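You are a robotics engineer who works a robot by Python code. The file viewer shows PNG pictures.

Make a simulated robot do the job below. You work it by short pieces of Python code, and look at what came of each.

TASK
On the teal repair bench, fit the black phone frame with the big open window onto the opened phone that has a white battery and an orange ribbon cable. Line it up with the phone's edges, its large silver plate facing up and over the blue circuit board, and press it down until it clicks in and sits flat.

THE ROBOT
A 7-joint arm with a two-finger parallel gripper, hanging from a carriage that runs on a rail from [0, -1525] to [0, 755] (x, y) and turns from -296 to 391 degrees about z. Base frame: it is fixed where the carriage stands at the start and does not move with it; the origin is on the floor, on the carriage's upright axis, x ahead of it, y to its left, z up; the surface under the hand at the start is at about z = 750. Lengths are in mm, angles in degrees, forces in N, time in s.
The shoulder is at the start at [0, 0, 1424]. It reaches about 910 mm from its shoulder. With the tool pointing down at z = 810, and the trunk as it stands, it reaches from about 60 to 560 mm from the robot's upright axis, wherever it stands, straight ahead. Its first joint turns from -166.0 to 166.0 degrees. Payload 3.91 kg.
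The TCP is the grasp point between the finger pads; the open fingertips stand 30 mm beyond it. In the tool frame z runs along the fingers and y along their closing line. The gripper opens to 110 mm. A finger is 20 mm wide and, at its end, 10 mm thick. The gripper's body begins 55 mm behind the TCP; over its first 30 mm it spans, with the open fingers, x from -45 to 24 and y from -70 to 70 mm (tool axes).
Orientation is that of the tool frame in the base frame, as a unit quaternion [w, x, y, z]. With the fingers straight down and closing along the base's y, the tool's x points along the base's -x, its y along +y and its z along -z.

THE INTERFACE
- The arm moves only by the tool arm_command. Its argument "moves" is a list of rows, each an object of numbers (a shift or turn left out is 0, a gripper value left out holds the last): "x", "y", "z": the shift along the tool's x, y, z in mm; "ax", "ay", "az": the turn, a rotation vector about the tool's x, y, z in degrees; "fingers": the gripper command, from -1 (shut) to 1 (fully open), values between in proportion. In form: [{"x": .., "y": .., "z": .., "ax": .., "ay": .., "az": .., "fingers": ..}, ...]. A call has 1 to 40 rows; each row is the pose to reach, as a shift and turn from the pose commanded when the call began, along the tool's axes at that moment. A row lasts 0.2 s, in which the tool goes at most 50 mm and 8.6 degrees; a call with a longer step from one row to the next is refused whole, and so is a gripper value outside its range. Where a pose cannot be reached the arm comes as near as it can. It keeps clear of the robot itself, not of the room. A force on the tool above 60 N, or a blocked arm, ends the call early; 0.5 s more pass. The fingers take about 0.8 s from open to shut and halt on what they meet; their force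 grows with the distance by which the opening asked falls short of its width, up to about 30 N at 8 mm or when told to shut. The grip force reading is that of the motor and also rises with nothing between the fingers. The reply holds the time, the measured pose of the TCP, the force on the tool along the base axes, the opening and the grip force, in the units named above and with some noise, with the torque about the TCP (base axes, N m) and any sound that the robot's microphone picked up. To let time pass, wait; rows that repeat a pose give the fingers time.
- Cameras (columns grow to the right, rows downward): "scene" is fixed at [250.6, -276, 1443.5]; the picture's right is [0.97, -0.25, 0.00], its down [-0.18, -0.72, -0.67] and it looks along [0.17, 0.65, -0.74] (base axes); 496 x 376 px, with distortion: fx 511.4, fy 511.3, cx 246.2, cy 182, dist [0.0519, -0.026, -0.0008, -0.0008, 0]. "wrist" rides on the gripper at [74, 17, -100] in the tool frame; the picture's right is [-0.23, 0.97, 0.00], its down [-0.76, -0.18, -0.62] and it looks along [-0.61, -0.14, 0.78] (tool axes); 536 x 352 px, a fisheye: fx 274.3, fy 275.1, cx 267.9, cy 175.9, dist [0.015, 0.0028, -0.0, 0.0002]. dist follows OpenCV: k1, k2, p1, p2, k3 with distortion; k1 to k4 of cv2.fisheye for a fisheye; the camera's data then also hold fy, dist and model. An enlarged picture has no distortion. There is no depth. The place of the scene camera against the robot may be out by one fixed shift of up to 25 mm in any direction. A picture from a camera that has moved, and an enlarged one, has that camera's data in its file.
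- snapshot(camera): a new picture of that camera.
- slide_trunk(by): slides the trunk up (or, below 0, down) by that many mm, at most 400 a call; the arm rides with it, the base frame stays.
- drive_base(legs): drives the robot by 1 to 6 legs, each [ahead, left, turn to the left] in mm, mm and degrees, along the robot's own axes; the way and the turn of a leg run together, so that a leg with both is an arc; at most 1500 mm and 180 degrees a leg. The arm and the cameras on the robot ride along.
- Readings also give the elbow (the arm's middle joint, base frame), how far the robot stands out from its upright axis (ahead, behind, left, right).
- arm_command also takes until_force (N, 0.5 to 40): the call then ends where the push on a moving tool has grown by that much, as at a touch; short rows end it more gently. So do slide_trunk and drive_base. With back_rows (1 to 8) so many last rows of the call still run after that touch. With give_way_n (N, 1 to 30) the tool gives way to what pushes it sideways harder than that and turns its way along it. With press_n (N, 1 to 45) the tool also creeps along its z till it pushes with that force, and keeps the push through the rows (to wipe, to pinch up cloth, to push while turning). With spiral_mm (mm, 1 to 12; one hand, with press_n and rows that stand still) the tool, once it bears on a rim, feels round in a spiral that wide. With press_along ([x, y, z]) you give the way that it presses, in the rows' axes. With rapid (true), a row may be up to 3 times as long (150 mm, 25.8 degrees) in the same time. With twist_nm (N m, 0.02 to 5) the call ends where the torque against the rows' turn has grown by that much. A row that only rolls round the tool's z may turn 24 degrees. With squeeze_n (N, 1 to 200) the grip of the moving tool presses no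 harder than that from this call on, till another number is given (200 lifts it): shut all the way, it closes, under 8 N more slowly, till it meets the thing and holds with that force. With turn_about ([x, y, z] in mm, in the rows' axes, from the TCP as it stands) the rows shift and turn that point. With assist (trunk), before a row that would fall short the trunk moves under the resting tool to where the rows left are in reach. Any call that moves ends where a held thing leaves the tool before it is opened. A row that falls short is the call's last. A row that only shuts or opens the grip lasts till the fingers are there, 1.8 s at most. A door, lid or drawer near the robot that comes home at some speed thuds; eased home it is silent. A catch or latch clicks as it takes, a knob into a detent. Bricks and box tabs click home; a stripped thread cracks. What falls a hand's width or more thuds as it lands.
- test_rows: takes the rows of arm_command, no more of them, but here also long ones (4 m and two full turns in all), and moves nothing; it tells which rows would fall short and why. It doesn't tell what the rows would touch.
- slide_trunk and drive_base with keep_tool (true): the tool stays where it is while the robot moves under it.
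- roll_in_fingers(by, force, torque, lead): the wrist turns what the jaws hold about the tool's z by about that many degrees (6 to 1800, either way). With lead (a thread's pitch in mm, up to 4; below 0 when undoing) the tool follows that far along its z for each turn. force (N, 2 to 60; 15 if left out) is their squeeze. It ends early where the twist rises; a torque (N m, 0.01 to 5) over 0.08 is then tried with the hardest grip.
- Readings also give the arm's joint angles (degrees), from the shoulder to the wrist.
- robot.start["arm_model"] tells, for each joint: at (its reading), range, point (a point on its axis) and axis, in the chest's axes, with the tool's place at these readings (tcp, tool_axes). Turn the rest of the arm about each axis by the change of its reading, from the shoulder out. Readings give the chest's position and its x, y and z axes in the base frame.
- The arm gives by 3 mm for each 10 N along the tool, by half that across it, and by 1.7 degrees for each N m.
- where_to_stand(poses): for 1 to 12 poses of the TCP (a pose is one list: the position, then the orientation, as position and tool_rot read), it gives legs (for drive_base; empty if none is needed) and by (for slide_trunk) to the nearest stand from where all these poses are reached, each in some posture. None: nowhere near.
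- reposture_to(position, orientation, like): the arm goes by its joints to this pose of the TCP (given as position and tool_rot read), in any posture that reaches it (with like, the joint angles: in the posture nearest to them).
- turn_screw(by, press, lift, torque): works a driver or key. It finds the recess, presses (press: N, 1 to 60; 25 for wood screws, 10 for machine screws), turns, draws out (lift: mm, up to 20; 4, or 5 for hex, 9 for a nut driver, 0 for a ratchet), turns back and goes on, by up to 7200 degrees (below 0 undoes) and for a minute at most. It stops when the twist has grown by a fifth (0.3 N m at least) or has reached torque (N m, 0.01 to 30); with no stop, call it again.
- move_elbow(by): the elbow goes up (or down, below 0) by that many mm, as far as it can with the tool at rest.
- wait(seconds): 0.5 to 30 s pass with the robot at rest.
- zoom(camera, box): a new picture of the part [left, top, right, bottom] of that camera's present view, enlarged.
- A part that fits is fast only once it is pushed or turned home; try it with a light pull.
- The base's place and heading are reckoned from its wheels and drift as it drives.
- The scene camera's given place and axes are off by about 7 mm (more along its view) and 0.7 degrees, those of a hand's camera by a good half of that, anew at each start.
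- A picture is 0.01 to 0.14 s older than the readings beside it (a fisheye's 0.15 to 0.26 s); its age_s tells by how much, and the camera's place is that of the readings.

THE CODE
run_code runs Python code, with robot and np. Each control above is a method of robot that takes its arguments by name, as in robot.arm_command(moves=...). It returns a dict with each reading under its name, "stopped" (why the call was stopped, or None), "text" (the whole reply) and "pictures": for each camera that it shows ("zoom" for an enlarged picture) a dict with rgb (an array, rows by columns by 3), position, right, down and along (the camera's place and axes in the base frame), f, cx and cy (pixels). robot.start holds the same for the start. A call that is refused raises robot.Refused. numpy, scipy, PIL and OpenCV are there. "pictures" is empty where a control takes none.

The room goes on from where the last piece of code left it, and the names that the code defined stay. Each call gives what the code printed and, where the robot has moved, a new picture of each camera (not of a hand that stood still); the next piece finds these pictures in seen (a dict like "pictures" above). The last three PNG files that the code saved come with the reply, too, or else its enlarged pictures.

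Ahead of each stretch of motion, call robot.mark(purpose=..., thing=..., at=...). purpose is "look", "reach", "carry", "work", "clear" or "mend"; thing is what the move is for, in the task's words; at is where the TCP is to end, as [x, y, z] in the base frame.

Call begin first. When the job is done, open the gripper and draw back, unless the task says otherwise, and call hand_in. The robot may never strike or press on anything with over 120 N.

Request:
begin()

```text
The code runs in /workdir/runs/start0.
time_s: 0.0
position: [361.9, 206.2, 977.9]
tool_rot: [0.0, 0.0, 1.0, 0.001]
contact_force: [0.2, 0.2, 0.4]
moment: [-0.02, 0.0, -0.02]
grip_width: 109.9
gripper_force: 0.0
joint angles: [-28.6, 8.1, -1.1, 106.0, 0.2, -114.0, 29.8]
elbow: [74.7, 39.4, 1077.9]
trunk travel left (down, up): [-346.0, 234.0]
robot x, y, heading: [4.0, 0.5, 0.1]
stands out: [416.0, 96.0, 276.0, 96.0]
chest position: [0.4, -0.3, 1424.6]
chest axes: [[1.0, 0.0, 0.0], [0.0, 1.0, 0.0], [0.0, 0.0, 1.0]]
at 0 s; pictures: scene, wrist
```

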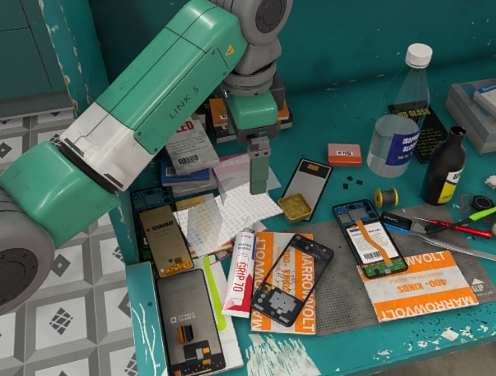

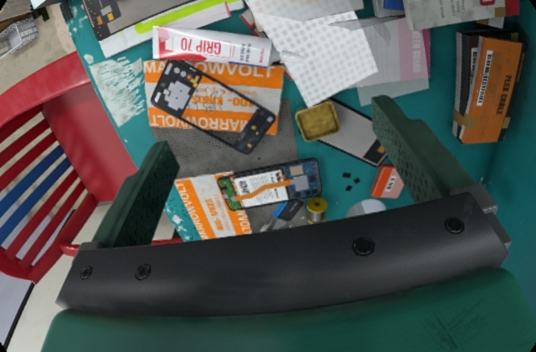

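```python
print(robot.start.keys())
for k,v in robot.start.items():
    if k not in('pictures',): print(k, v)
for c,p in robot.start['pictures'].items():
    print(c,{k:v for k,v in p.items() if k!='rgb'})
z1=robot.zoom(camera='scene',box=[235,220,355,340])
z2=robot.zoom(camera='scene',box=[315,185,425,295])
z3=robot.zoom(camera='scene',box=[120,130,440,370])
```

```text
dict_keys(['stopped', 'text', 'time_s', 'position', 'tool_rot', 'contact_force', 'moment', 'grip_width', 'gripper_force', 'joint angles', 'elbow', 'trunk travel left (down, up)', 'robot x, y, heading', 'stands out', 'chest position', 'chest axes', 'pictures', 'arm_model'])
stopped None
text time_s: 0.0
position: [361.9, 206.2, 977.9]
tool_rot: [0.0, 0.0, 1.0, 0.001]
contact_force: [0.2, 0.2, 0.4]
moment: [-0.02, 0.0, -0.02]
grip_width: 109.9
gripper_force: 0.0
joint angles: [-28.6, 8.1, -1.1, 106.0, 0.2, -114.0, 29.8]
elbow: [74.7, 39.4, 1077.9]
trunk travel left (down, up): [-346.0, 234.0]
robot x, y, heading: [4.0, 0.5, 0.1]
stands out: [416.0, 96.0, 276.0, 96.0]
chest position: [0.4, -0.3, 1424.6]
chest axes: [[1.0, 0.0, 0.0], [0.0, 1.0, 0.0], [0.0, 0.0, 1.0]]
time_s 0.0
position [361.9, 206.2, 977.9]
tool_rot [0.0, 0.0, 1.0, 0.001]
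contact_force [0.2, 0.2, 0.4]
moment [-0.02, 0.0, -0.02]
grip_width 109.9
gripper_force 0.0
joint angles [-28.6, 8.1, -1.1, 106.0, 0.2, -114.0, 29.8]
elbow [74.7, 39.4, 1077.9]
trunk travel left (down, up) [-346.0, 234.0]
robot x, y, heading [4.0, 0.5, 0.1]
stands out [416.0, 96.0, 276.0, 96.0]
chest position [0.4, -0.3, 1424.6]
chest axes [[1.0, 0.0, 0.0], [0.0, 1.0, 0.0], [0.0, 0.0, 1.0]]
arm_model {'at': [-28.59, 8.07, -1.15, 105.96, 0.17, -114.03, 29.8], 'range': [[-164.0, 164.0], [-66.0, 124.0], [-147.0, 147.0], [2.0, 147.0], [-164.0, 164.0], [-115.0, 115.0], [-172.0, 172.0]], 'point': [[0.0, 0.0, 102.8], [0.0, 0.0, 0.0], [13.1, 7.2, -105.6], [76.1, 42.3, -346.8], [176.8, 99.8, -336.2], [362.4, 206.1, -240.8], [362.4, 206.1, -310.8]], 'axis': [[0.0, 0.0, -1.0], [0.4785, -0.8781, 0.0], [0.1233, 0.0672, -0.9901], [0.4958, -0.8684, 0.0028], [0.7926, 0.4538, 0.4072], [0.4968, -0.8678, 0.0002], [0.0, -0.0002, -1.0]], 'slides': [False, False, False, False, False, False, False], 'tcp': [362.4, 206.1, -445.8], 'tool_axes': [[-1.0, 0.0001, 0.0], [0.0001, 1.0, -0.0002], [0.0, -0.0002, -1.0]]}
scene {'position': array([ 250.6, -276. , 1443.5]), 'right': array([ 0.9691, -0.2468,  0.    ]), 'down': array([-0.1832, -0.7193, -0.6701]), 'along': array([ 0.1654,  0.6494, -0.7423]), 'f': 511.4, 'cx': 246.2, 'cy': 182.0, 'fy': 511.3, 'dist': array([ 0.0519, -0.026 , -0.0008, -0.0008,  0.    ]), 'model': 'radial', 'age_s': 0.101}
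wrist {'position': array([ 289.5,  223.7, 1078. ]), 'right': array([ 0.2264,  0.974 , -0.    ]), 'down': array([ 0.7616, -0.177 ,  0.6233]), 'along': array([ 0.6072, -0.1411, -0.7819]), 'f': 274.3, 'cx': 267.9, 'cy': 175.9, 'fy': 275.1, 'dist': array([ 0.015 ,  0.0028, -0.    ,  0.0002]), 'model': 'fisheye', 'age_s': 0.22}
at 0 s; pictures: 002_zoom.png, 003_zoom.png, 004_zoom.png
```

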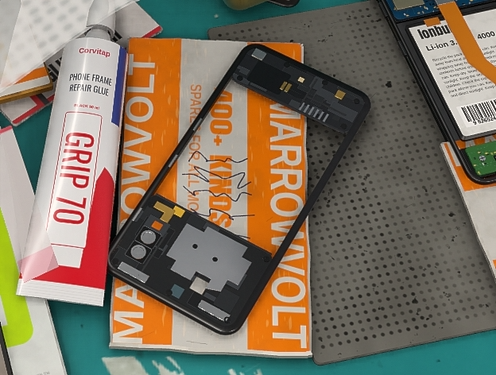

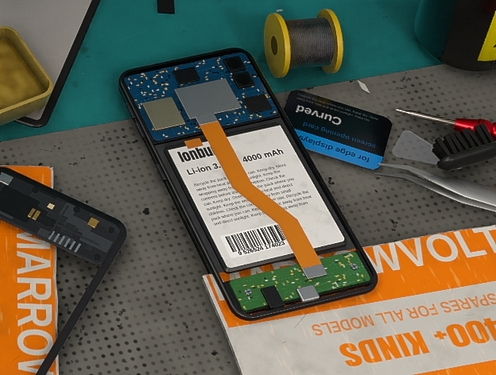

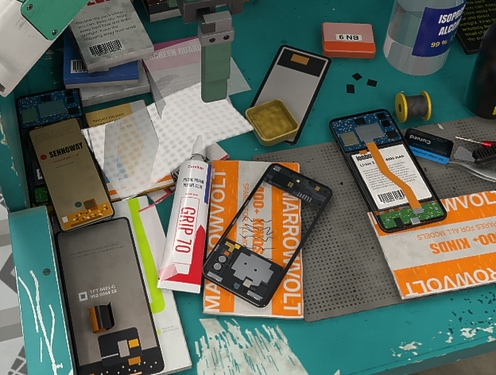

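```python
from PIL import Image
import cv2
def save(p,name,s=2):
    im=Image.fromarray(np.asarray(p['rgb']).astype(np.uint8))
    im=im.resize((im.width*s,im.height*s),Image.BICUBIC); im.save(name)
def zoom(cam,box):
    r=robot.zoom(camera=cam,box=box); return r['pictures']['zoom']
def info(p): print({k:(np.round(v,4) if isinstance(v,np.ndarray) else v) for k,v in p.items() if k!='rgb'}, p['rgb'].shape)
sF=zoom('scene',[240,228,344,332]); sP=zoom('scene',[322,192,418,288])
wF=zoom('wrist',[140,50,290,160]); wP=zoom('wrist',[205,140,335,230])
for p in (sF,sP,wF,wP): info(p)
save(sF,'sF.png'); save(wF,'wF.png'); save(wP,'wP.png')
```

```text
{'position': array([ 250.6, -276. , 1443.5]), 'right': array([ 0.9691, -0.2468,  0.    ]), 'down': array([-0.1832, -0.7193, -0.6701]), 'along': array([ 0.1654,  0.6494, -0.7423]), 'f': 1852.1, 'cx': 82.4, 'cy': -166.5, 'age_s': 0.101} (375, 496, 3)
{'position': array([ 250.6, -276. , 1443.5]), 'right': array([ 0.9691, -0.2468,  0.    ]), 'down': array([-0.1832, -0.7193, -0.6701]), 'along': array([ 0.1654,  0.6494, -0.7423]), 'f': 2004.3, 'cx': -235.5, 'cy': -39.3, 'age_s': 0.101} (375, 496, 3)
{'position': array([ 289.5,  223.7, 1078. ]), 'right': array([ 0.2264,  0.974 , -0.    ]), 'down': array([ 0.7616, -0.177 ,  0.6233]), 'along': array([ 0.6072, -0.1411, -0.7819]), 'f': 853.5, 'cx': 461.8, 'cy': 519.3, 'age_s': 0.22} (536, 536, 3)
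{'position': array([ 289.5,  223.7, 1078. ]), 'right': array([ 0.2264,  0.974 , -0.    ]), 'down': array([ 0.7616, -0.177 ,  0.6233]), 'along': array([ 0.6072, -0.1411, -0.7819]), 'f': 1096.0, 'cx': 258.9, 'cy': 229.7, 'age_s': 0.22} (536, 536, 3)
at 0 s; pictures: sF.png, wF.png, wP.png
```

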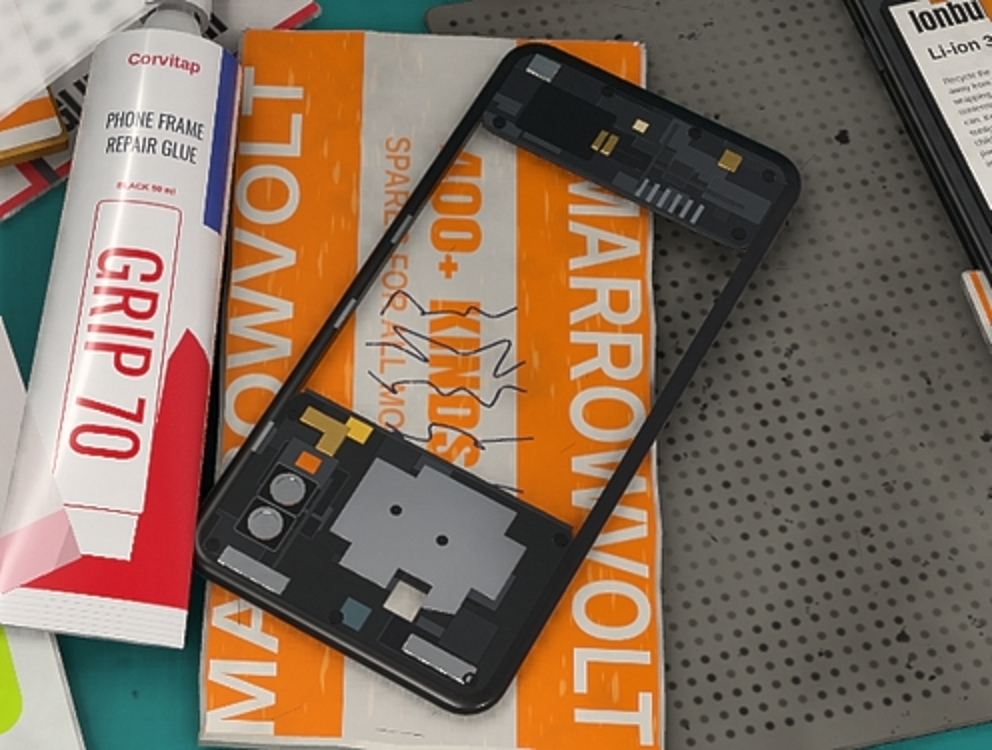

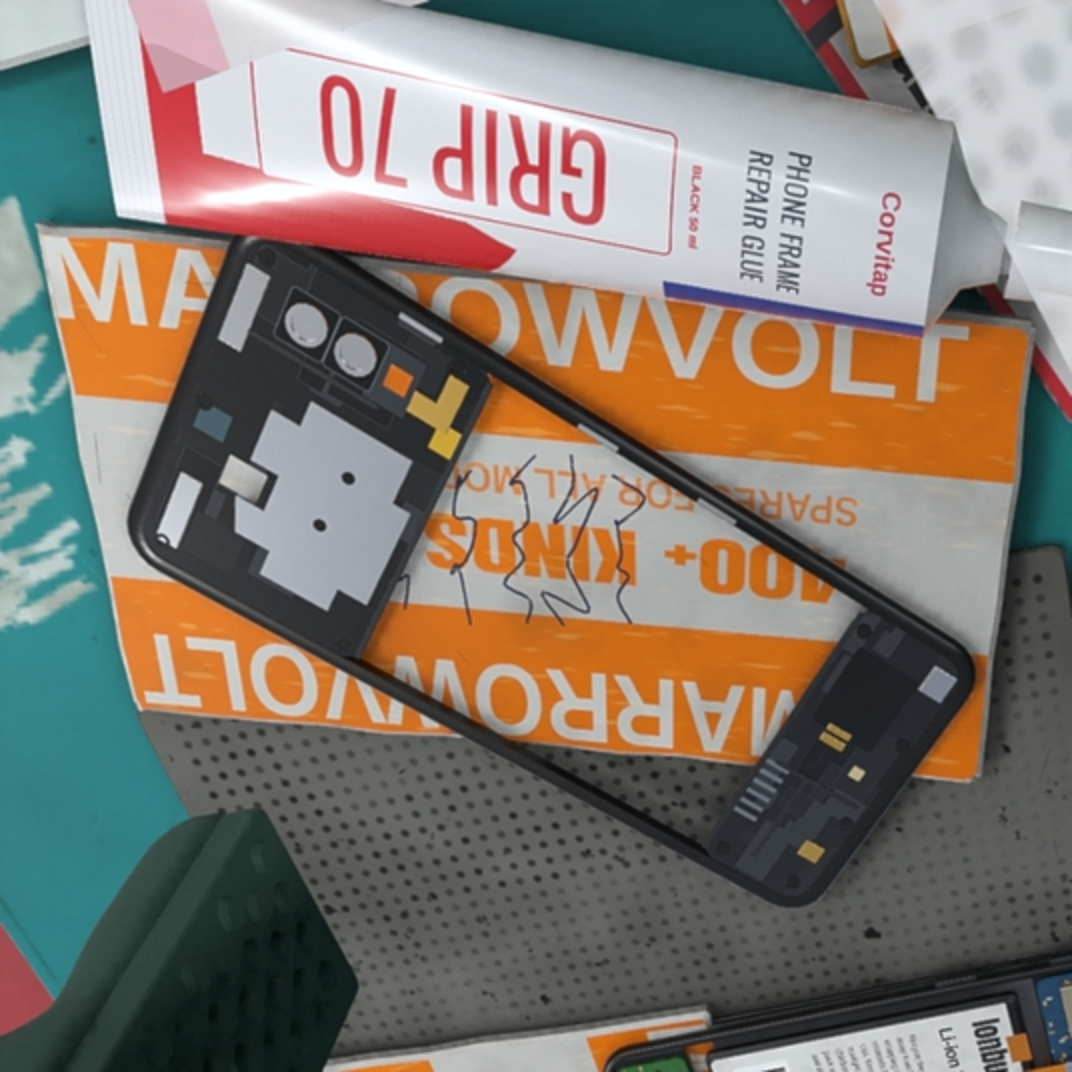

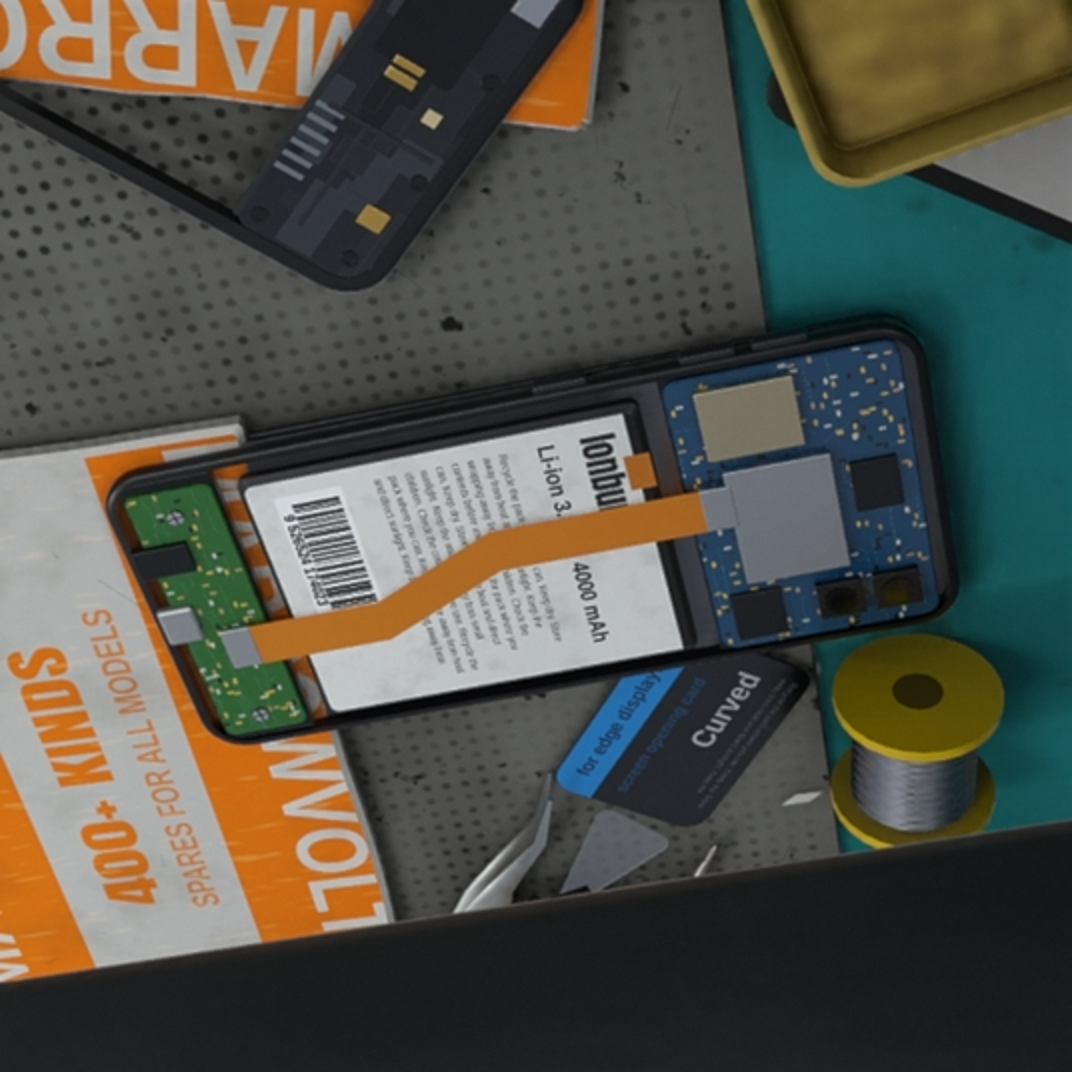

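```python
save(sP,'sP.png')
def ray(p,u,v):
    if p.get('model')=='fisheye':
        K=np.array([[p['f'],0,p['cx']],[0,p['fy'],p['cy']],[0,0,1]])
        x,y=cv2.fisheye.undistortPoints(np.array([[[u,v]]],float),K,np.array(p['dist'],float)).ravel()
    elif p.get('model')=='radial':
        K=np.array([[p['f'],0,p['cx']],[0,p['fy'],p['cy']],[0,0,1]])
        x,y=cv2.undistortPoints(np.array([[[u,v]]],float),K,np.array(p['dist'],float)).ravel()
    else:
        x=(u-p['cx'])/p['f']; y=(v-p['cy'])/p['f']
    d=x*np.array(p['right'])+y*np.array(p['down'])+np.array(p['along'])
    return np.array(p['position'],float), d/np.linalg.norm(d)
def onz(p,u,v,z):
    o,d=ray(p,u,v); return o+d*(z-o[2])/d[2]
def proj(p,X):
    X=np.asarray(X,float)-np.array(p['position'])
    M=np.linalg.inv(np.array([p['right'],p['down'],p['along']]).T)
    c=X@M.T
    return np.stack([p['f']*c[...,0]/c[...,2]+p['cx'],p['f']*c[...,1]/c[...,2]+p['cy']],-1)
def tri(obs):
    A=np.zeros((3,3));b=np.zeros(3);rs=[]
    for p,u,v in obs:
        o,d=ray(p,u,v);M=np.eye(3)-np.outer(d,d);A+=M;b+=M@o;rs.append((o,M))
    X=np.linalg.solve(A,b)
    return X,[float(np.linalg.norm(M@(X-o))) for o,M in rs]
h=lambda u,v,s=2:((u+.5)/s-.5,(v+.5)/s-.5)
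pairs={'hole1':((395,510),(348,478)),'hole2':((442,540),(320,525)),'gold':((730,160),(810,851)),'cream':((640,126),(856,773)),'silv':((543,68),(936,684)),'orange':((308,461),(398,381))}
for k,(a,b) in pairs.items():
    X,e=tri([(sF,*h(*a)),(wF,*h(*b))]); print(k,X.round(1),np.round(e,1), onz(sF,*h(*a),757).round(1), onz(wF,*h(*b),757).round(1))
```

```text
hole1 [387.7  87.2 750.9] [5.1 5.1] [391.6  85.  757. ] [380.7  89.8 757. ]
hole2 [395.1  77.8 751.2] [5.1 5.1] [399.  76. 757.] [388.1  80.5 757. ]
gold [488.2 152.4 751. ] [2.9 2.9] [489.1 150.2 757. ] [481.3 153.2 757. ]
cream [472.1 167.2 749.3] [3. 3.] [472.6 163.8 757. ] [464.6 168.1 757. ]
silv [456.  189.  747.9] [3.2 3.2] [456.5 184.4 757. ] [448.1 189.4 757. ]
orange [373.3 103.7 749.5] [5.3 5.3] [377.3 100.5 757. ] [366.1 106.6 757. ]
at 0 s; pictures: sP.png
```

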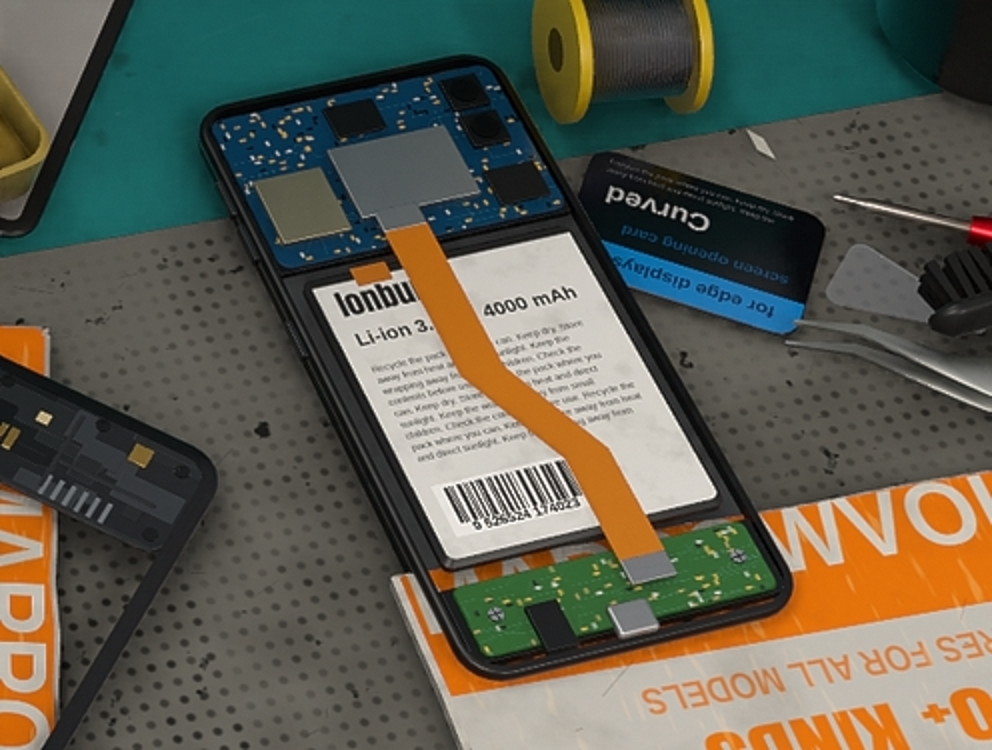

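```python
from PIL import ImageDraw
def ortho(p,c,ang,z,W,H,s=5,name=None,grid=10,gamma=0.7):
    # image right = dir(ang), image up = dir(ang+90)
    a=np.radians(ang);ex=np.array([np.cos(a),np.sin(a),0]);ey=np.array([-np.sin(a),np.cos(a),0])
    us=(np.arange(int(W*s))+.5)/s-W/2; vs=H/2-(np.arange(int(H*s))+.5)/s
    U,V=np.meshgrid(us,vs)
    X=np.array([c[0],c[1],z])+U[...,None]*ex+V[...,None]*ey
    q=proj(p,X).astype(np.float32)
    im=cv2.remap(np.asarray(p['rgb']).astype(np.uint8),q[...,0],q[...,1],cv2.INTER_CUBIC)
    raw=im
    im=(255*(im/255.)**gamma).astype(np.uint8)
    I=Image.fromarray(im)
    if grid:
        D=ImageDraw.Draw(I)
        for x in np.arange(-int(W/2//grid)*grid,W/2,grid):
            for y in np.arange(-int(H/2//grid)*grid,H/2,grid):
                px,py=(x+W/2)*s,(H/2-y)*s
                D.line([px-2,py,px+2,py],fill=(0,255,0));D.line([px,py-2,px,py+2],fill=(0,255,0))
            D.text(((x+W/2)*s,0),str(int(x)),fill=(255,0,255))
        for y in np.arange(-int(H/2//grid)*grid,H/2,grid): D.text((0,(H/2-y)*s),str(int(y)),fill=(255,0,255))
    if name:I.save(name)
    return I,raw
ortho(wF,(420,125),0,755,200,200,5,'oF.png'); ortho(wP,(570,140),0,755,200,200,5,'oP.png'); ortho(sP,(570,140),0,755,200,200,5,'oPs.png');
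```

```text
at 0 s; pictures: oF.png, oP.png, oPs.png
```

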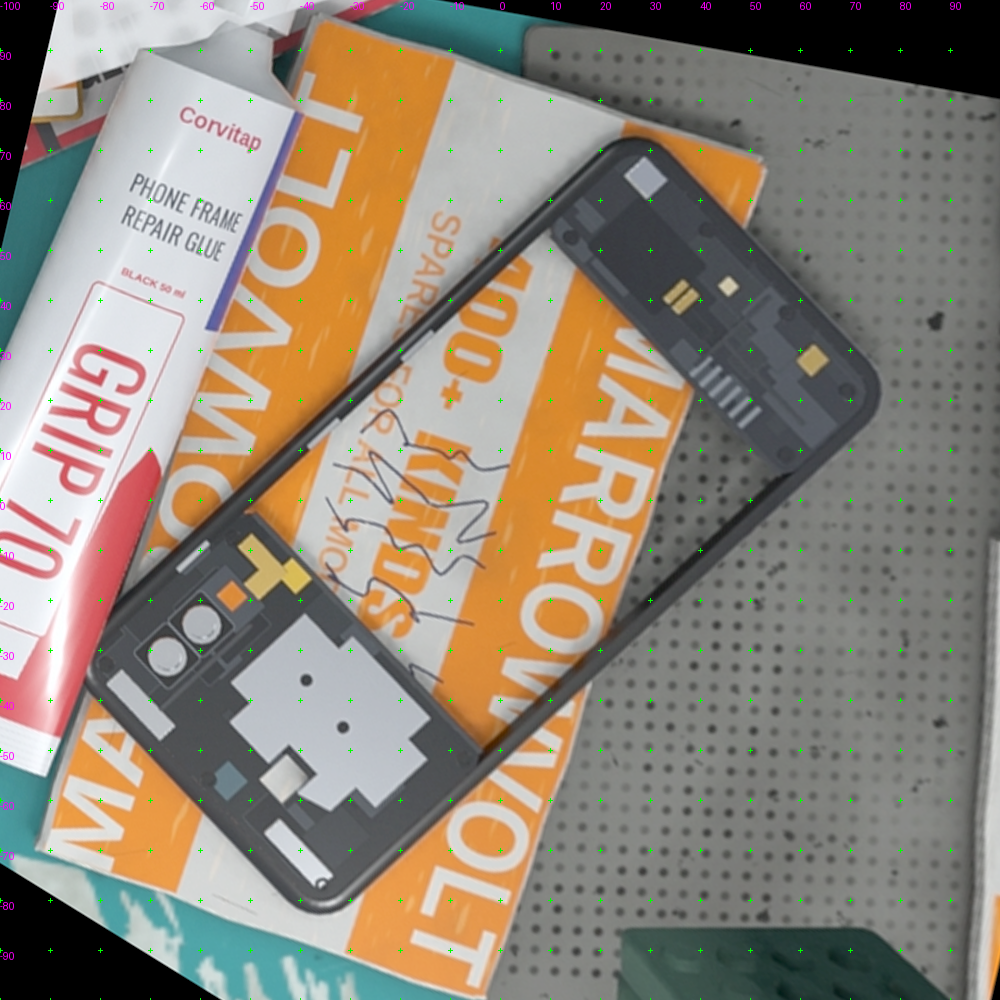

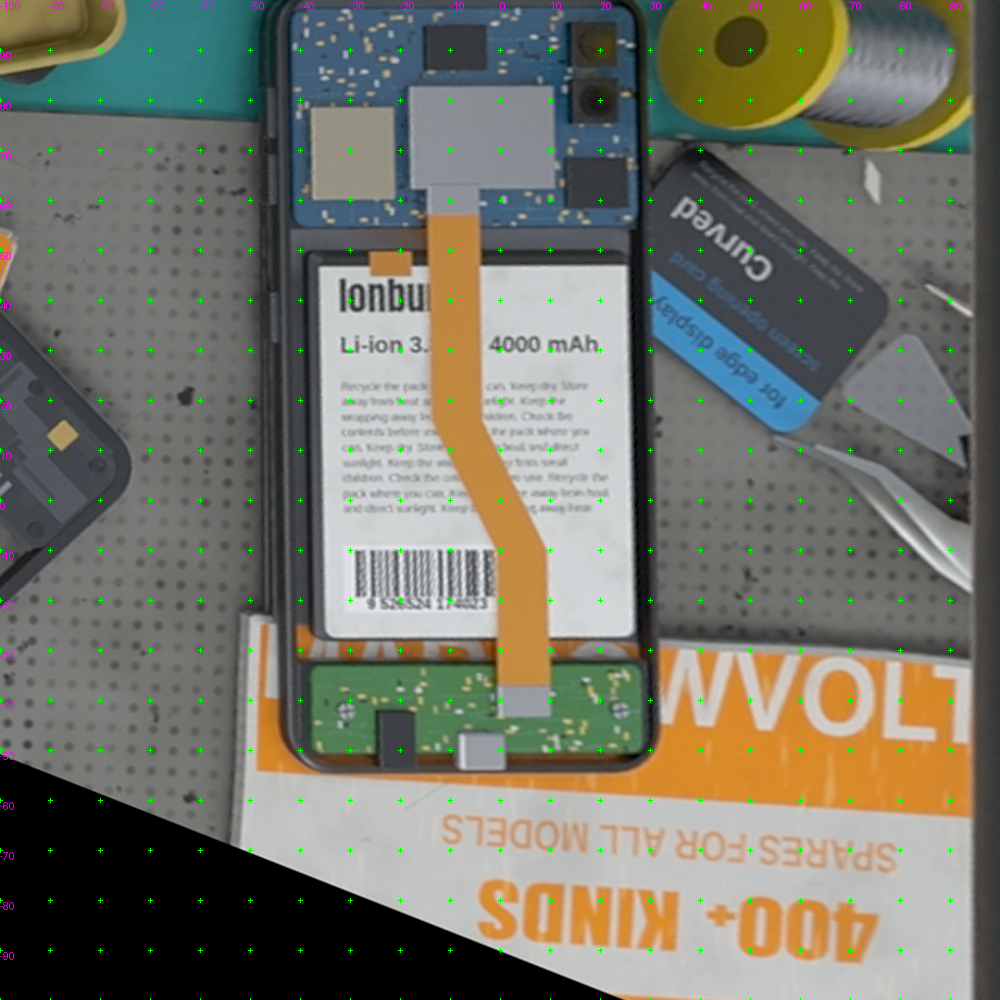

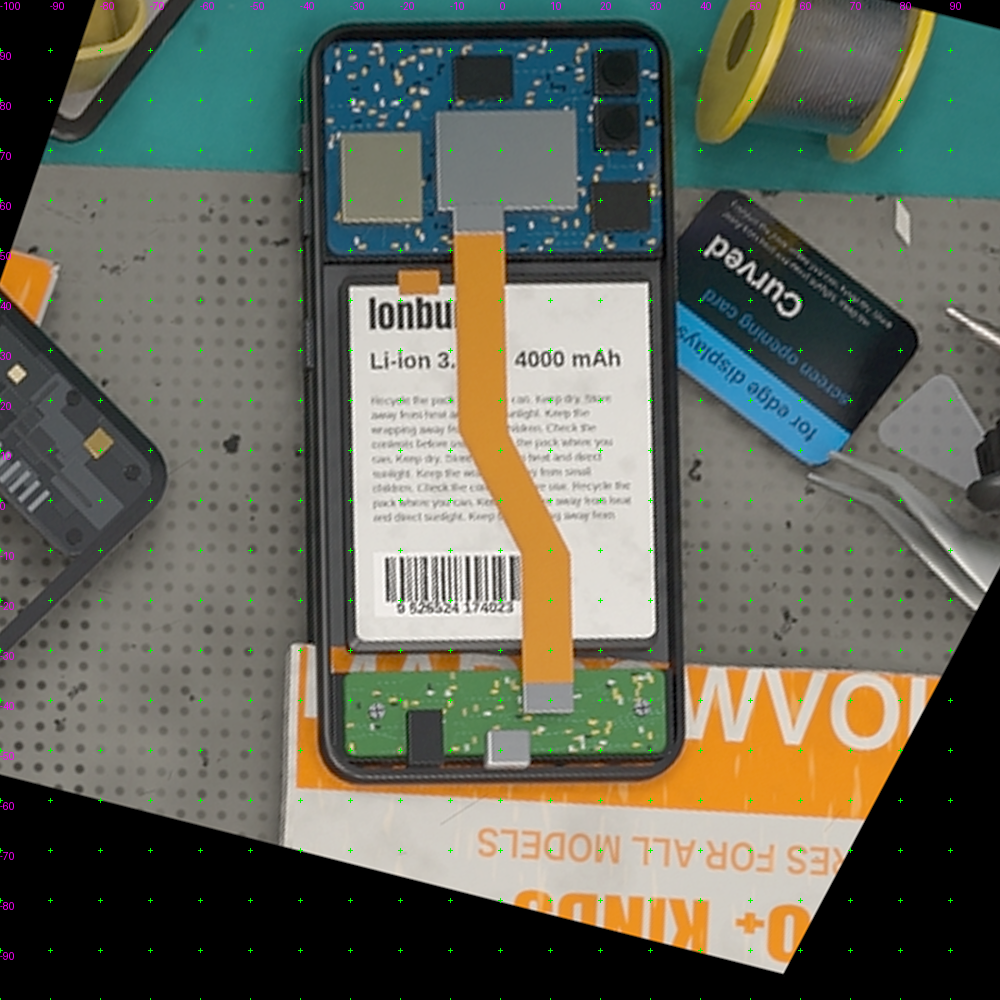

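```python
from scipy.spatial.transform import Rotation as Rot
def Rdown(yaw):
    a=np.radians(yaw); x=np.array([np.cos(a),np.sin(a),0]); z=np.array([0,0,-1.]); return np.array([x,np.cross(z,x),z]).T
def quat(R):
    q=Rot.from_matrix(R).as_quat(); return [float(q[3]),float(q[0]),float(q[1]),float(q[2])]
def Rq(q): return Rot.from_quat([q[1],q[2],q[3],q[0]]).as_matrix()
poses=[[412,116,860]+quat(Rdown(222)),[412,116,780]+quat(Rdown(222)),[562,170,850]+quat(Rdown(91)),[562,170,782]+quat(Rdown(91)),[560,232,780]+quat(Rdown(91)),[564,95,780]+quat(Rdown(91))]
print(robot.where_to_stand(poses=poses)['text'])
a=zoom('scene',[245,285,315,335]); save(a,'a.png')
b=zoom('scene',[350,240,420,290]); save(b,'b.png')
c=zoom('wrist',[265,148,329,208]); save(c,'c.png')
info(a);info(c)
```

```text
legs: [[0.0, 74.7, 0.0]]
by: -300.0
{'position': array([ 250.6, -276. , 1443.5]), 'right': array([ 0.9691, -0.2468,  0.    ]), 'down': array([-0.1832, -0.7193, -0.6701]), 'along': array([ 0.1654,  0.6494, -0.7423]), 'f': 3633.8, 'cx': 8.1, 'cy': -719.4, 'age_s': 0.101} (375, 496, 3)
{'position': array([ 289.5,  223.7, 1078. ]), 'right': array([ 0.2264,  0.974 , -0.    ]), 'down': array([ 0.7616, -0.177 ,  0.6233]), 'along': array([ 0.6072, -0.1411, -0.7819]), 'f': 1999.5, 'cx': 51.1, 'cy': 252.4, 'age_s': 0.22} (536, 536, 3)
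at 0 s; pictures: scene, wrist, a.png, b.png, c.png
```

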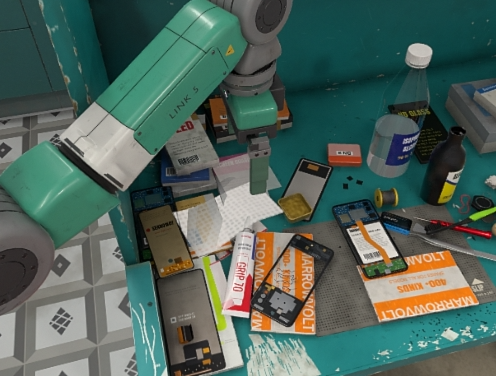

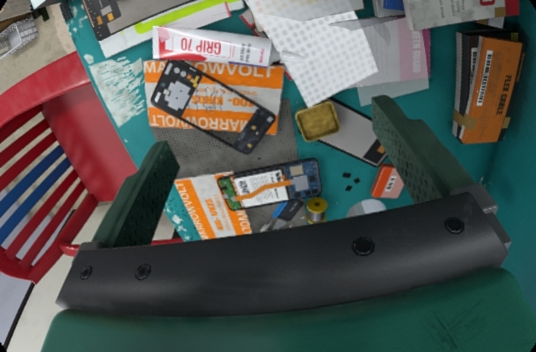

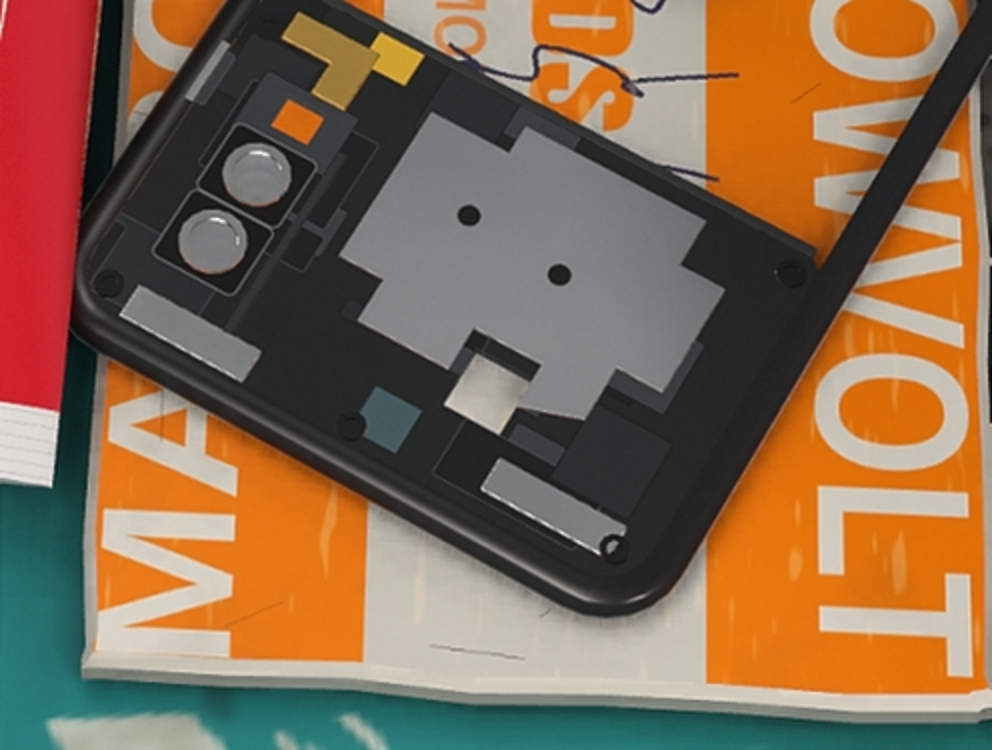

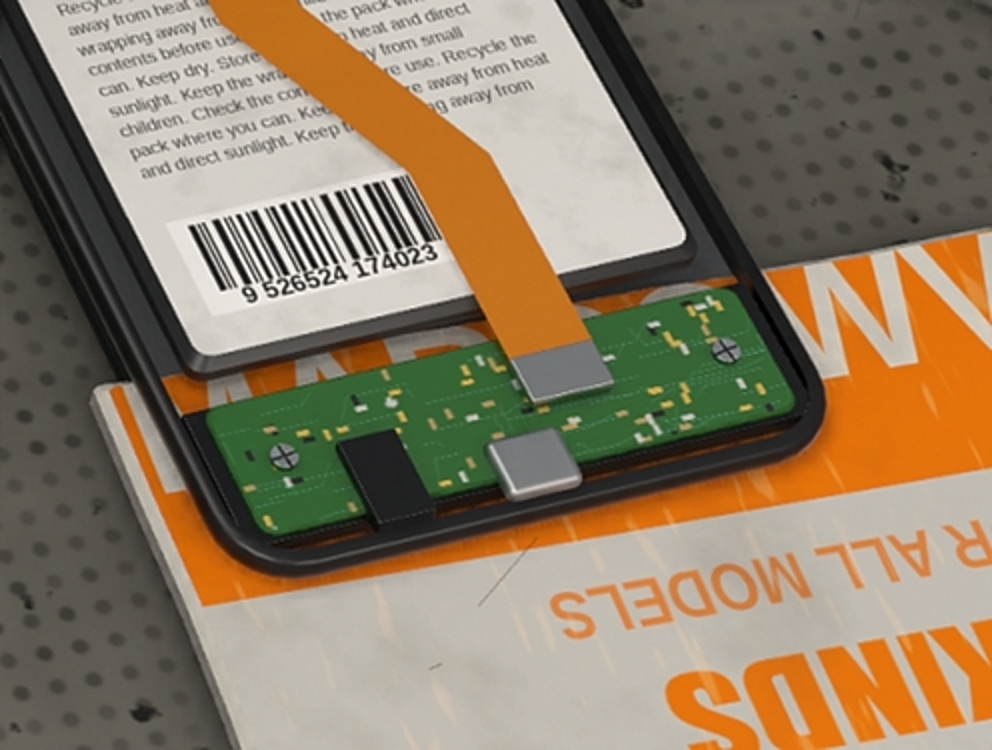

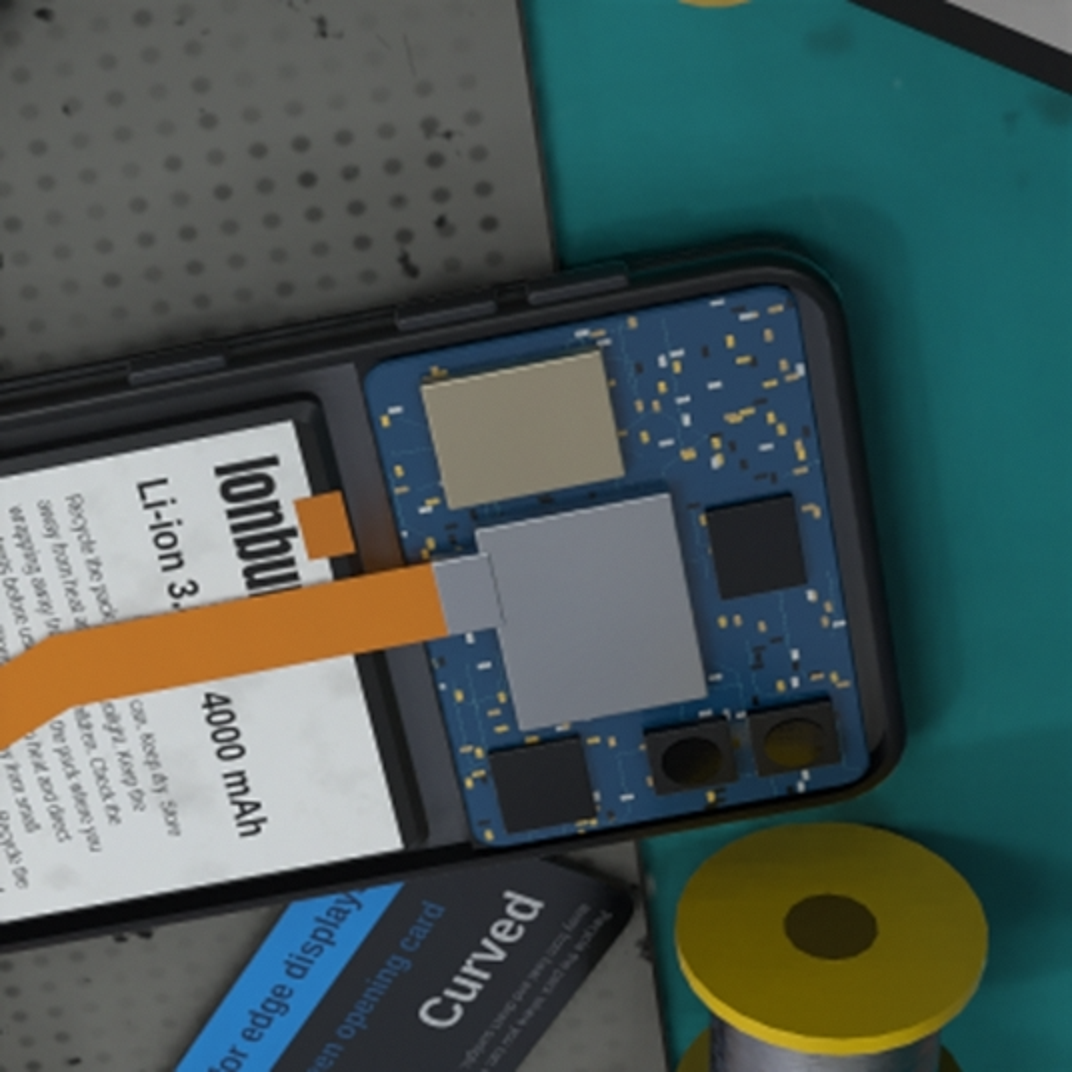

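```python
from scipy.optimize import least_squares
am=robot.start['arm_model']
def fk(q):
    P=np.array(am['tcp'],float);R=np.array(am['tool_axes'],float).T; E=np.array(am['point'][3],float)
    for i in range(6,-1,-1):
        ax=np.array(am['axis'][i]);ax/=np.linalg.norm(ax);pt=np.array(am['point'][i])
        r=Rot.from_rotvec(ax*np.radians(q[i]-am['at'][i])).as_matrix()
        P=pt+r@(P-pt);R=r@R
        if i<3:E=pt+r@(E-pt)
    return P,R,E
def ik(P,R,tz,q0=None):
    ch=np.array([0.4,-.3,1424.6+tz]);rg=np.array(am['range'])
    def f(q):
        p,r,_=fk(q);return np.r_[p+ch-P,300*Rot.from_matrix(r.T@R).as_rotvec(),0.02*q[2]]
    s=least_squares(f,am['at'] if q0 is None else q0,bounds=(rg[:,0],rg[:,1]));return s.x.round(0),round(float(np.linalg.norm(s.fun[:6])),1),(fk(s.x)[2]+ch).round(0)
for tz in(-130,-150,-170):
    print(tz)
    for P,y in(((416,120,828),222),((416,120,783),222),((490,142,835),156),((562,164,815),91),((562,164,785),91),((560,230,785),91),((564,95,785),91)):
        print(' ',P,*ik(np.array(P,float),Rdown(y),tz))
S0=robot.start['pictures']['scene'];W0=robot.start['pictures']['wrist']
print('bottle base',onz(S0,368,165,750).round(),onz(S0,404,168,750).round(),onz(S0,386,178,750).round())
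for z in(900,950,980):print('cap',z,onz(S0,419,50,z).round())
print('spool',onz(sP,*h(555,50),767).round(),onz(sP,*h(690,35),767).round())
def tiles(boxes,cam='wrist'): return [zoom(cam,b) for b in boxes]
V={}
V[0]=dict(r=robot.start,t=[wF,wP]+tiles([[x,y,x+90,y+90] for x in(100,175,250,325) for y in(0,70,140)]))
save(wF,'a.png',1)
```

```text
-130
  (416, 120, 828) [ -16.   10.   -0.  100.    0. -110.  -26.] 0.0 [ 93.  26. 950.]
  (416, 120, 783) [ -16.    8.   -0.   95.    0. -103.  -26.] 0.0 [ 85.  24. 948.]
  (490, 142, 835) [ -16.   22.    0.   84.    0. -106.   40.] 0.0 [162.  47. 979.]
  (562, 164, 815) [-16.  36.   0.  59.   0. -95. 105.] 0.0 [ 230.   67. 1028.]
  (562, 164, 785) [-16.  36.   0.  53.   0. -89. 105.] 0.0 [ 232.   67. 1030.]
  (560, 230, 785) [-22.  42.   0.  44.   0. -86. 111.] 0.0 [ 245.  100. 1054.]
  (564, 95, 785) [-10.  33.   0.  58.   0. -92.  99.] 0.0 [ 223.   37. 1018.]
-150
  (416, 120, 828) [ -16.   10.   -0.  103.    0. -113.  -26.] 0.0 [ 98.  28. 932.]
  (416, 120, 783) [ -16.    9.   -0.   97.    0. -106.  -26.] 0.0 [ 88.  25. 929.]
  (490, 142, 835) [ -16.   23.    0.   87.    0. -109.   40.] 0.0 [166.  48. 961.]
  (562, 164, 815) [-16.  36.   0.  62.   0. -98. 105.] 0.0 [ 230.   67. 1009.]
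  (562, 164, 785) [-16.  36.   0.  57.   0. -93. 105.] 0.0 [ 230.   67. 1009.]
  (560, 230, 785) [-22.  41.   0.  49.   0. -90. 111.] 0.0 [ 242.   99. 1030.]
  (564, 95, 785) [-10.  33.   0.  62.   0. -95.  99.] 0.0 [222.  37. 997.]
-170
  (416, 120, 828) [  26.   16.  -50.  105.   14. -115.  -13.] 0.1 [124. -29. 920.]
  (416, 120, 783) [ -16.    9.   -0.  100.    0. -109.  -26.] 0.0 [ 92.  26. 910.]
  (490, 142, 835) [ -16.   24.    0.   89.    0. -112.   40.] 0.0 [170.  49. 944.]
  (562, 164, 815) [ -16.   36.    0.   65.    0. -101.  105.] 0.0 [231.  67. 990.]
  (562, 164, 785) [-16.  36.   0.  61.   0. -96. 105.] 0.0 [229.  67. 988.]
  (560, 230, 785) [-22.  40.   0.  53.   0. -93. 111.] 0.0 [ 240.   98. 1008.]
  (564, 95, 785) [-10.  33.   0.  65.   0. -98.  99.] 0.0 [223.  37. 977.]
bottle base [637. 316. 750.] [699. 292. 750.] [656. 277. 750.]
cap 900 [762. 439. 900.]
cap 950 [715. 373. 950.]
cap 980 [687. 334. 980.]
spool [612. 223. 767.] [642. 220. 767.]
at 0 s; pictures: a.png
```

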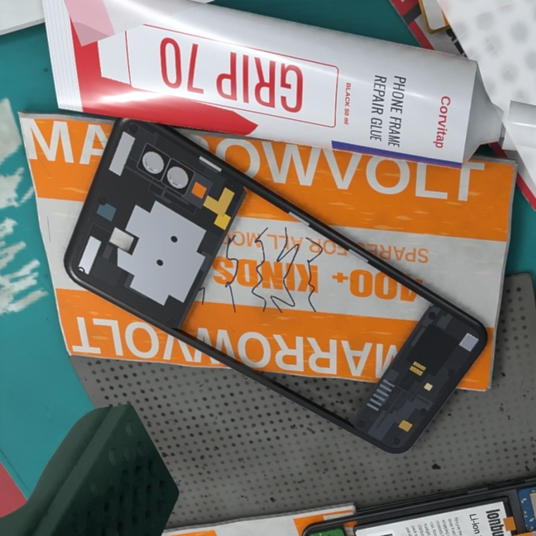

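```python
state={'r':robot.start}
LOG=[]
def pose(r=None):
    r=r or state['r']; return np.array(r['position'],float),Rq(r['tool_rot'])
def fcmd(w): return float(np.clip(w/55-1,-1,1))
def mkrow(P0,R0,P,R,f=None):
    d=R0.T@(np.asarray(P,float)-P0);a=np.degrees(Rot.from_matrix(R0.T@R).as_rotvec())
    row=dict(x=float(d[0]),y=float(d[1]),z=float(d[2]),ax=float(a[0]),ay=float(a[1]),az=float(a[2]))
    if f is not None:row['fingers']=float(f)
    return row
def rows_to(P,R,n,f=None):
    P0,R0=pose();rv=Rot.from_matrix(R0.T@R).as_rotvec();out=[]
    for i in range(1,n+1):
        s=.5-.5*np.cos(np.pi*i/n)
        out.append(mkrow(P0,R0,P0+s*(np.asarray(P,float)-P0),R0@Rot.from_rotvec(rv*s).as_matrix(),f))
    return out
def did(r):
    state['r']=r;LOG.append(r);print(r['text']);return r
def cmd(rows,**k): return did(robot.arm_command(moves=rows,**k))
rows=rows_to([415,119,968],Rdown(222),9,fcmd(92))
t=robot.test_rows(moves=rows);print(t['text'])
```

```text
every row is in reach
at 0 s; pictures: scene, wrist
```

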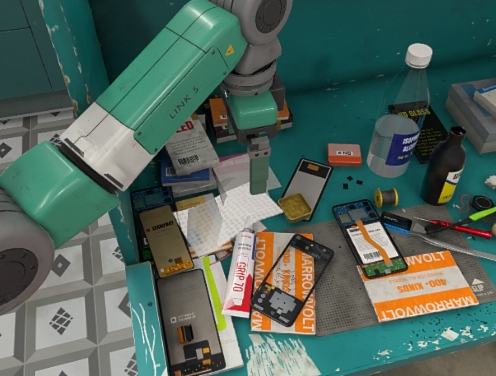

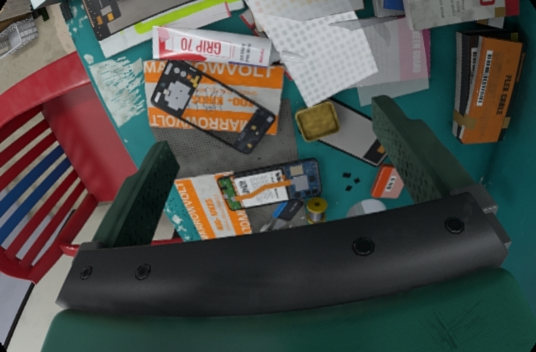

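```python
robot.mark(purpose='reach',thing='black phone frame',at=[415,119,828])
r=cmd(rows)
V[1]=dict(r=r,t=tiles([[x,y,x+90,y+90] for x in(100,175,250,325) for y in(0,70,140)]))
for p in V[1]['t'][:3]+V[1]['t'][-1:]:info(p)
info(r['pictures']['wrist'])
save(V[1]['t'][3],'a.png',1)
```

```text
time_s: 2.2
position: [415.8, 117.2, 969.4]
tool_rot: [-0.001, -0.36, 0.933, 0.001]
contact_force: [0.0, -0.6, -0.3]
moment: [0.0, -0.01, 0.03]
grip_width: 91.8
gripper_force: 0.1
joint angles: [-16.4, 10.1, 0.6, 101.7, -0.1, -112.0, -26.3]
elbow: [96.1, 29.8, 1078.7]
joints allow a turn about the tool's z of: [200.0, -150.0]
trunk travel left (down, up): [-346.0, 234.0]
robot x, y, heading: [4.0, 0.5, 0.1]
stands out: [472.0, 94.0, 176.0, 94.0]
chest position: [0.4, -0.3, 1424.7]
chest axes: [[1.0, 0.0, 0.0], [0.0, 1.0, 0.0], [0.0, 0.0, 1.0]]
{'position': array([ 349.8,   81.3, 1068.9]), 'right': array([-4.833e-01,  8.754e-01,  8.000e-04]), 'down': array([0.6857, 0.3781, 0.6221]), 'along': array([ 0.5442,  0.3012, -0.783 ]), 'f': 1008.6, 'cx': 836.0, 'cy': 869.6, 'age_s': 0.209} (536, 536, 3)
{'position': array([ 349.8,   81.3, 1068.9]), 'right': array([-4.833e-01,  8.754e-01,  8.000e-04]), 'down': array([0.6857, 0.3781, 0.6221]), 'along': array([ 0.5442,  0.3012, -0.783 ]), 'f': 1201.4, 'cx': 886.4, 'cy': 582.3, 'age_s': 0.209} (536, 536, 3)
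{'position': array([ 349.8,   81.3, 1068.9]), 'right': array([-4.833e-01,  8.754e-01,  8.000e-04]), 'down': array([0.6857, 0.3781, 0.6221]), 'along': array([ 0.5442,  0.3012, -0.783 ]), 'f': 1291.8, 'cx': 912.8, 'cy': 217.8, 'age_s': 0.209} (536, 536, 3)
{'position': array([ 349.8,   81.3, 1068.9]), 'right': array([-4.833e-01,  8.754e-01,  8.000e-04]), 'down': array([0.6857, 0.3781, 0.6221]), 'along': array([ 0.5442,  0.3012, -0.783 ]), 'f': 1380.2, 'cx': -291.7, 'cy': 215.6, 'age_s': 0.209} (536, 536, 3)
Traceback (most recent call last):
  File "code8", line 5, in <module>
    info(r['pictures']['wrist'])
         ~~~~~~~~~~~~~^^^^^^^^^
KeyError: 'wrist'
at 2 s; pictures: scene, wrist, 038_zoom.png, 039_zoom.png, 040_zoom.png
```

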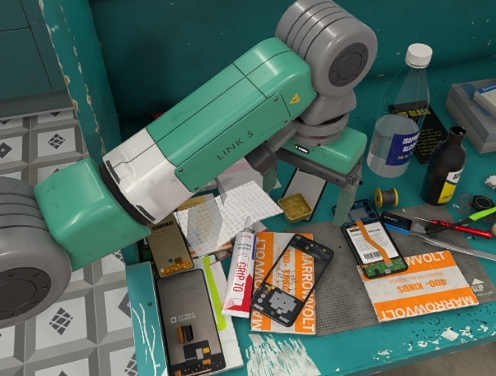

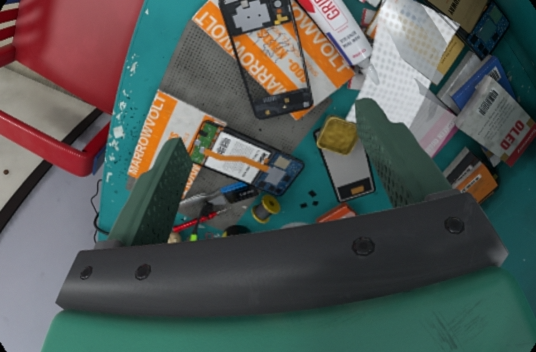

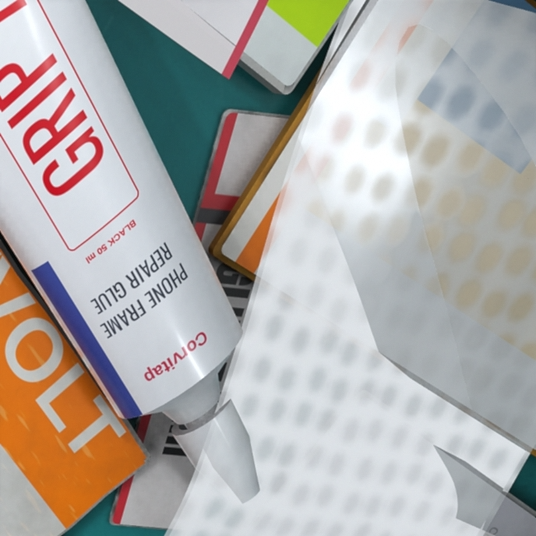

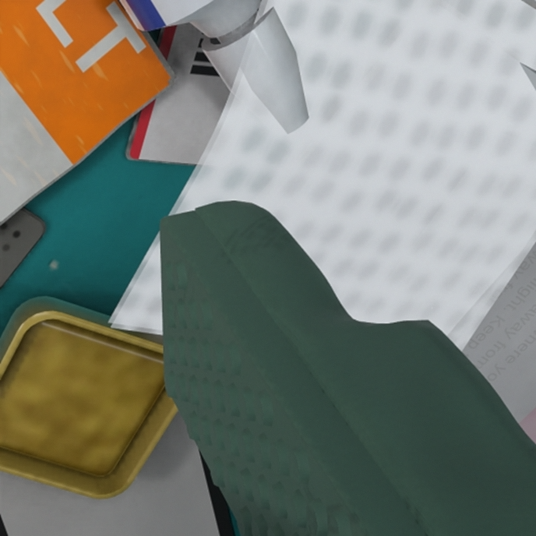

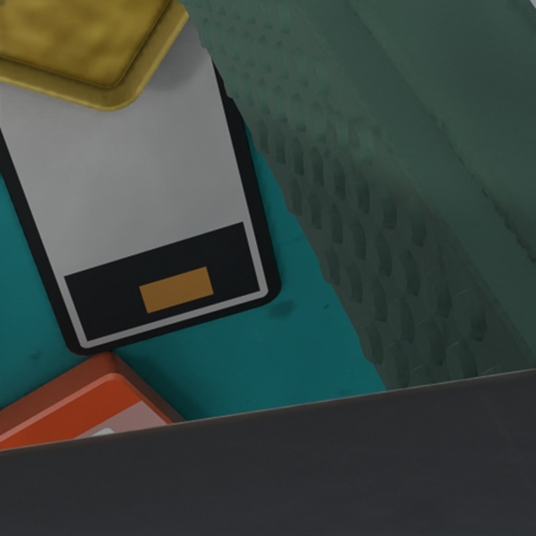

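```python
old=V[1]['t']
V[1]['t']=tiles([[x,y,x+90,y+90] for x in(100,175,250,325) for y in(0,70,140)])
g=lambda p:cv2.cvtColor(np.asarray(p['rgb']).astype(np.uint8),cv2.COLOR_RGB2GRAY)
for a,b in list(zip(old,V[1]['t']))[3:6]:
    print(cv2.phaseCorrelate(g(a).astype(np.float32),g(b).astype(np.float32)));info(b)
r=robot.snapshot(camera='wrist');print(r['text'],r.keys());info(r['pictures']['wrist'])
V[1]['t']+=tiles([[185,105,310,205],[215,0,325,125]])
save(V[1]['t'][-2],'a.png')
b=zoom('scene',[235,100,385,235]);save(b,'b.png')
```

```text
((0.006981345470364886, -0.0006039636122068259), 0.982460778423461)
{'position': array([ 349.8,   81.3, 1068.9]), 'right': array([-4.833e-01,  8.754e-01,  8.000e-04]), 'down': array([0.6857, 0.3781, 0.6221]), 'along': array([ 0.5442,  0.3012, -0.783 ]), 'f': 1193.9, 'cx': 518.0, 'cy': 920.4, 'age_s': 0.209} (536, 536, 3)
((-0.00033380529288251637, 0.001313741217131792), 0.9750143397034278)
{'position': array([ 349.8,   81.3, 1068.9]), 'right': array([-4.833e-01,  8.754e-01,  8.000e-04]), 'down': array([0.6857, 0.3781, 0.6221]), 'along': array([ 0.5442,  0.3012, -0.783 ]), 'f': 1477.8, 'cx': 549.2, 'cy': 621.2, 'age_s': 0.209} (536, 536, 3)
((0.0022185925556073016, 0.0023947274793840734), 0.9770246516726144)
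{'position': array([ 349.8,   81.3, 1068.9]), 'right': array([-4.833e-01,  8.754e-01,  8.000e-04]), 'down': array([0.6857, 0.3781, 0.6221]), 'along': array([ 0.5442,  0.3012, -0.783 ]), 'f': 1551.6, 'cx': 552.5, 'cy': 212.8, 'age_s': 0.209} (536, 536, 3)
taken dict_keys(['stopped', 'text', 'taken', 'pictures'])
{'position': array([ 349.8,   81.3, 1068.9]), 'right': array([-4.833e-01,  8.754e-01,  8.000e-04]), 'down': array([0.6857, 0.3781, 0.6221]), 'along': array([ 0.5442,  0.3012, -0.783 ]), 'f': 274.3, 'cx': 267.9, 'cy': 175.9, 'fy': 275.1, 'dist': array([ 0.015 ,  0.0028, -0.    ,  0.0002]), 'model': 'fisheye', 'age_s': 0.209} (352, 536, 3)
at 2 s; pictures: a.png, b.png
```

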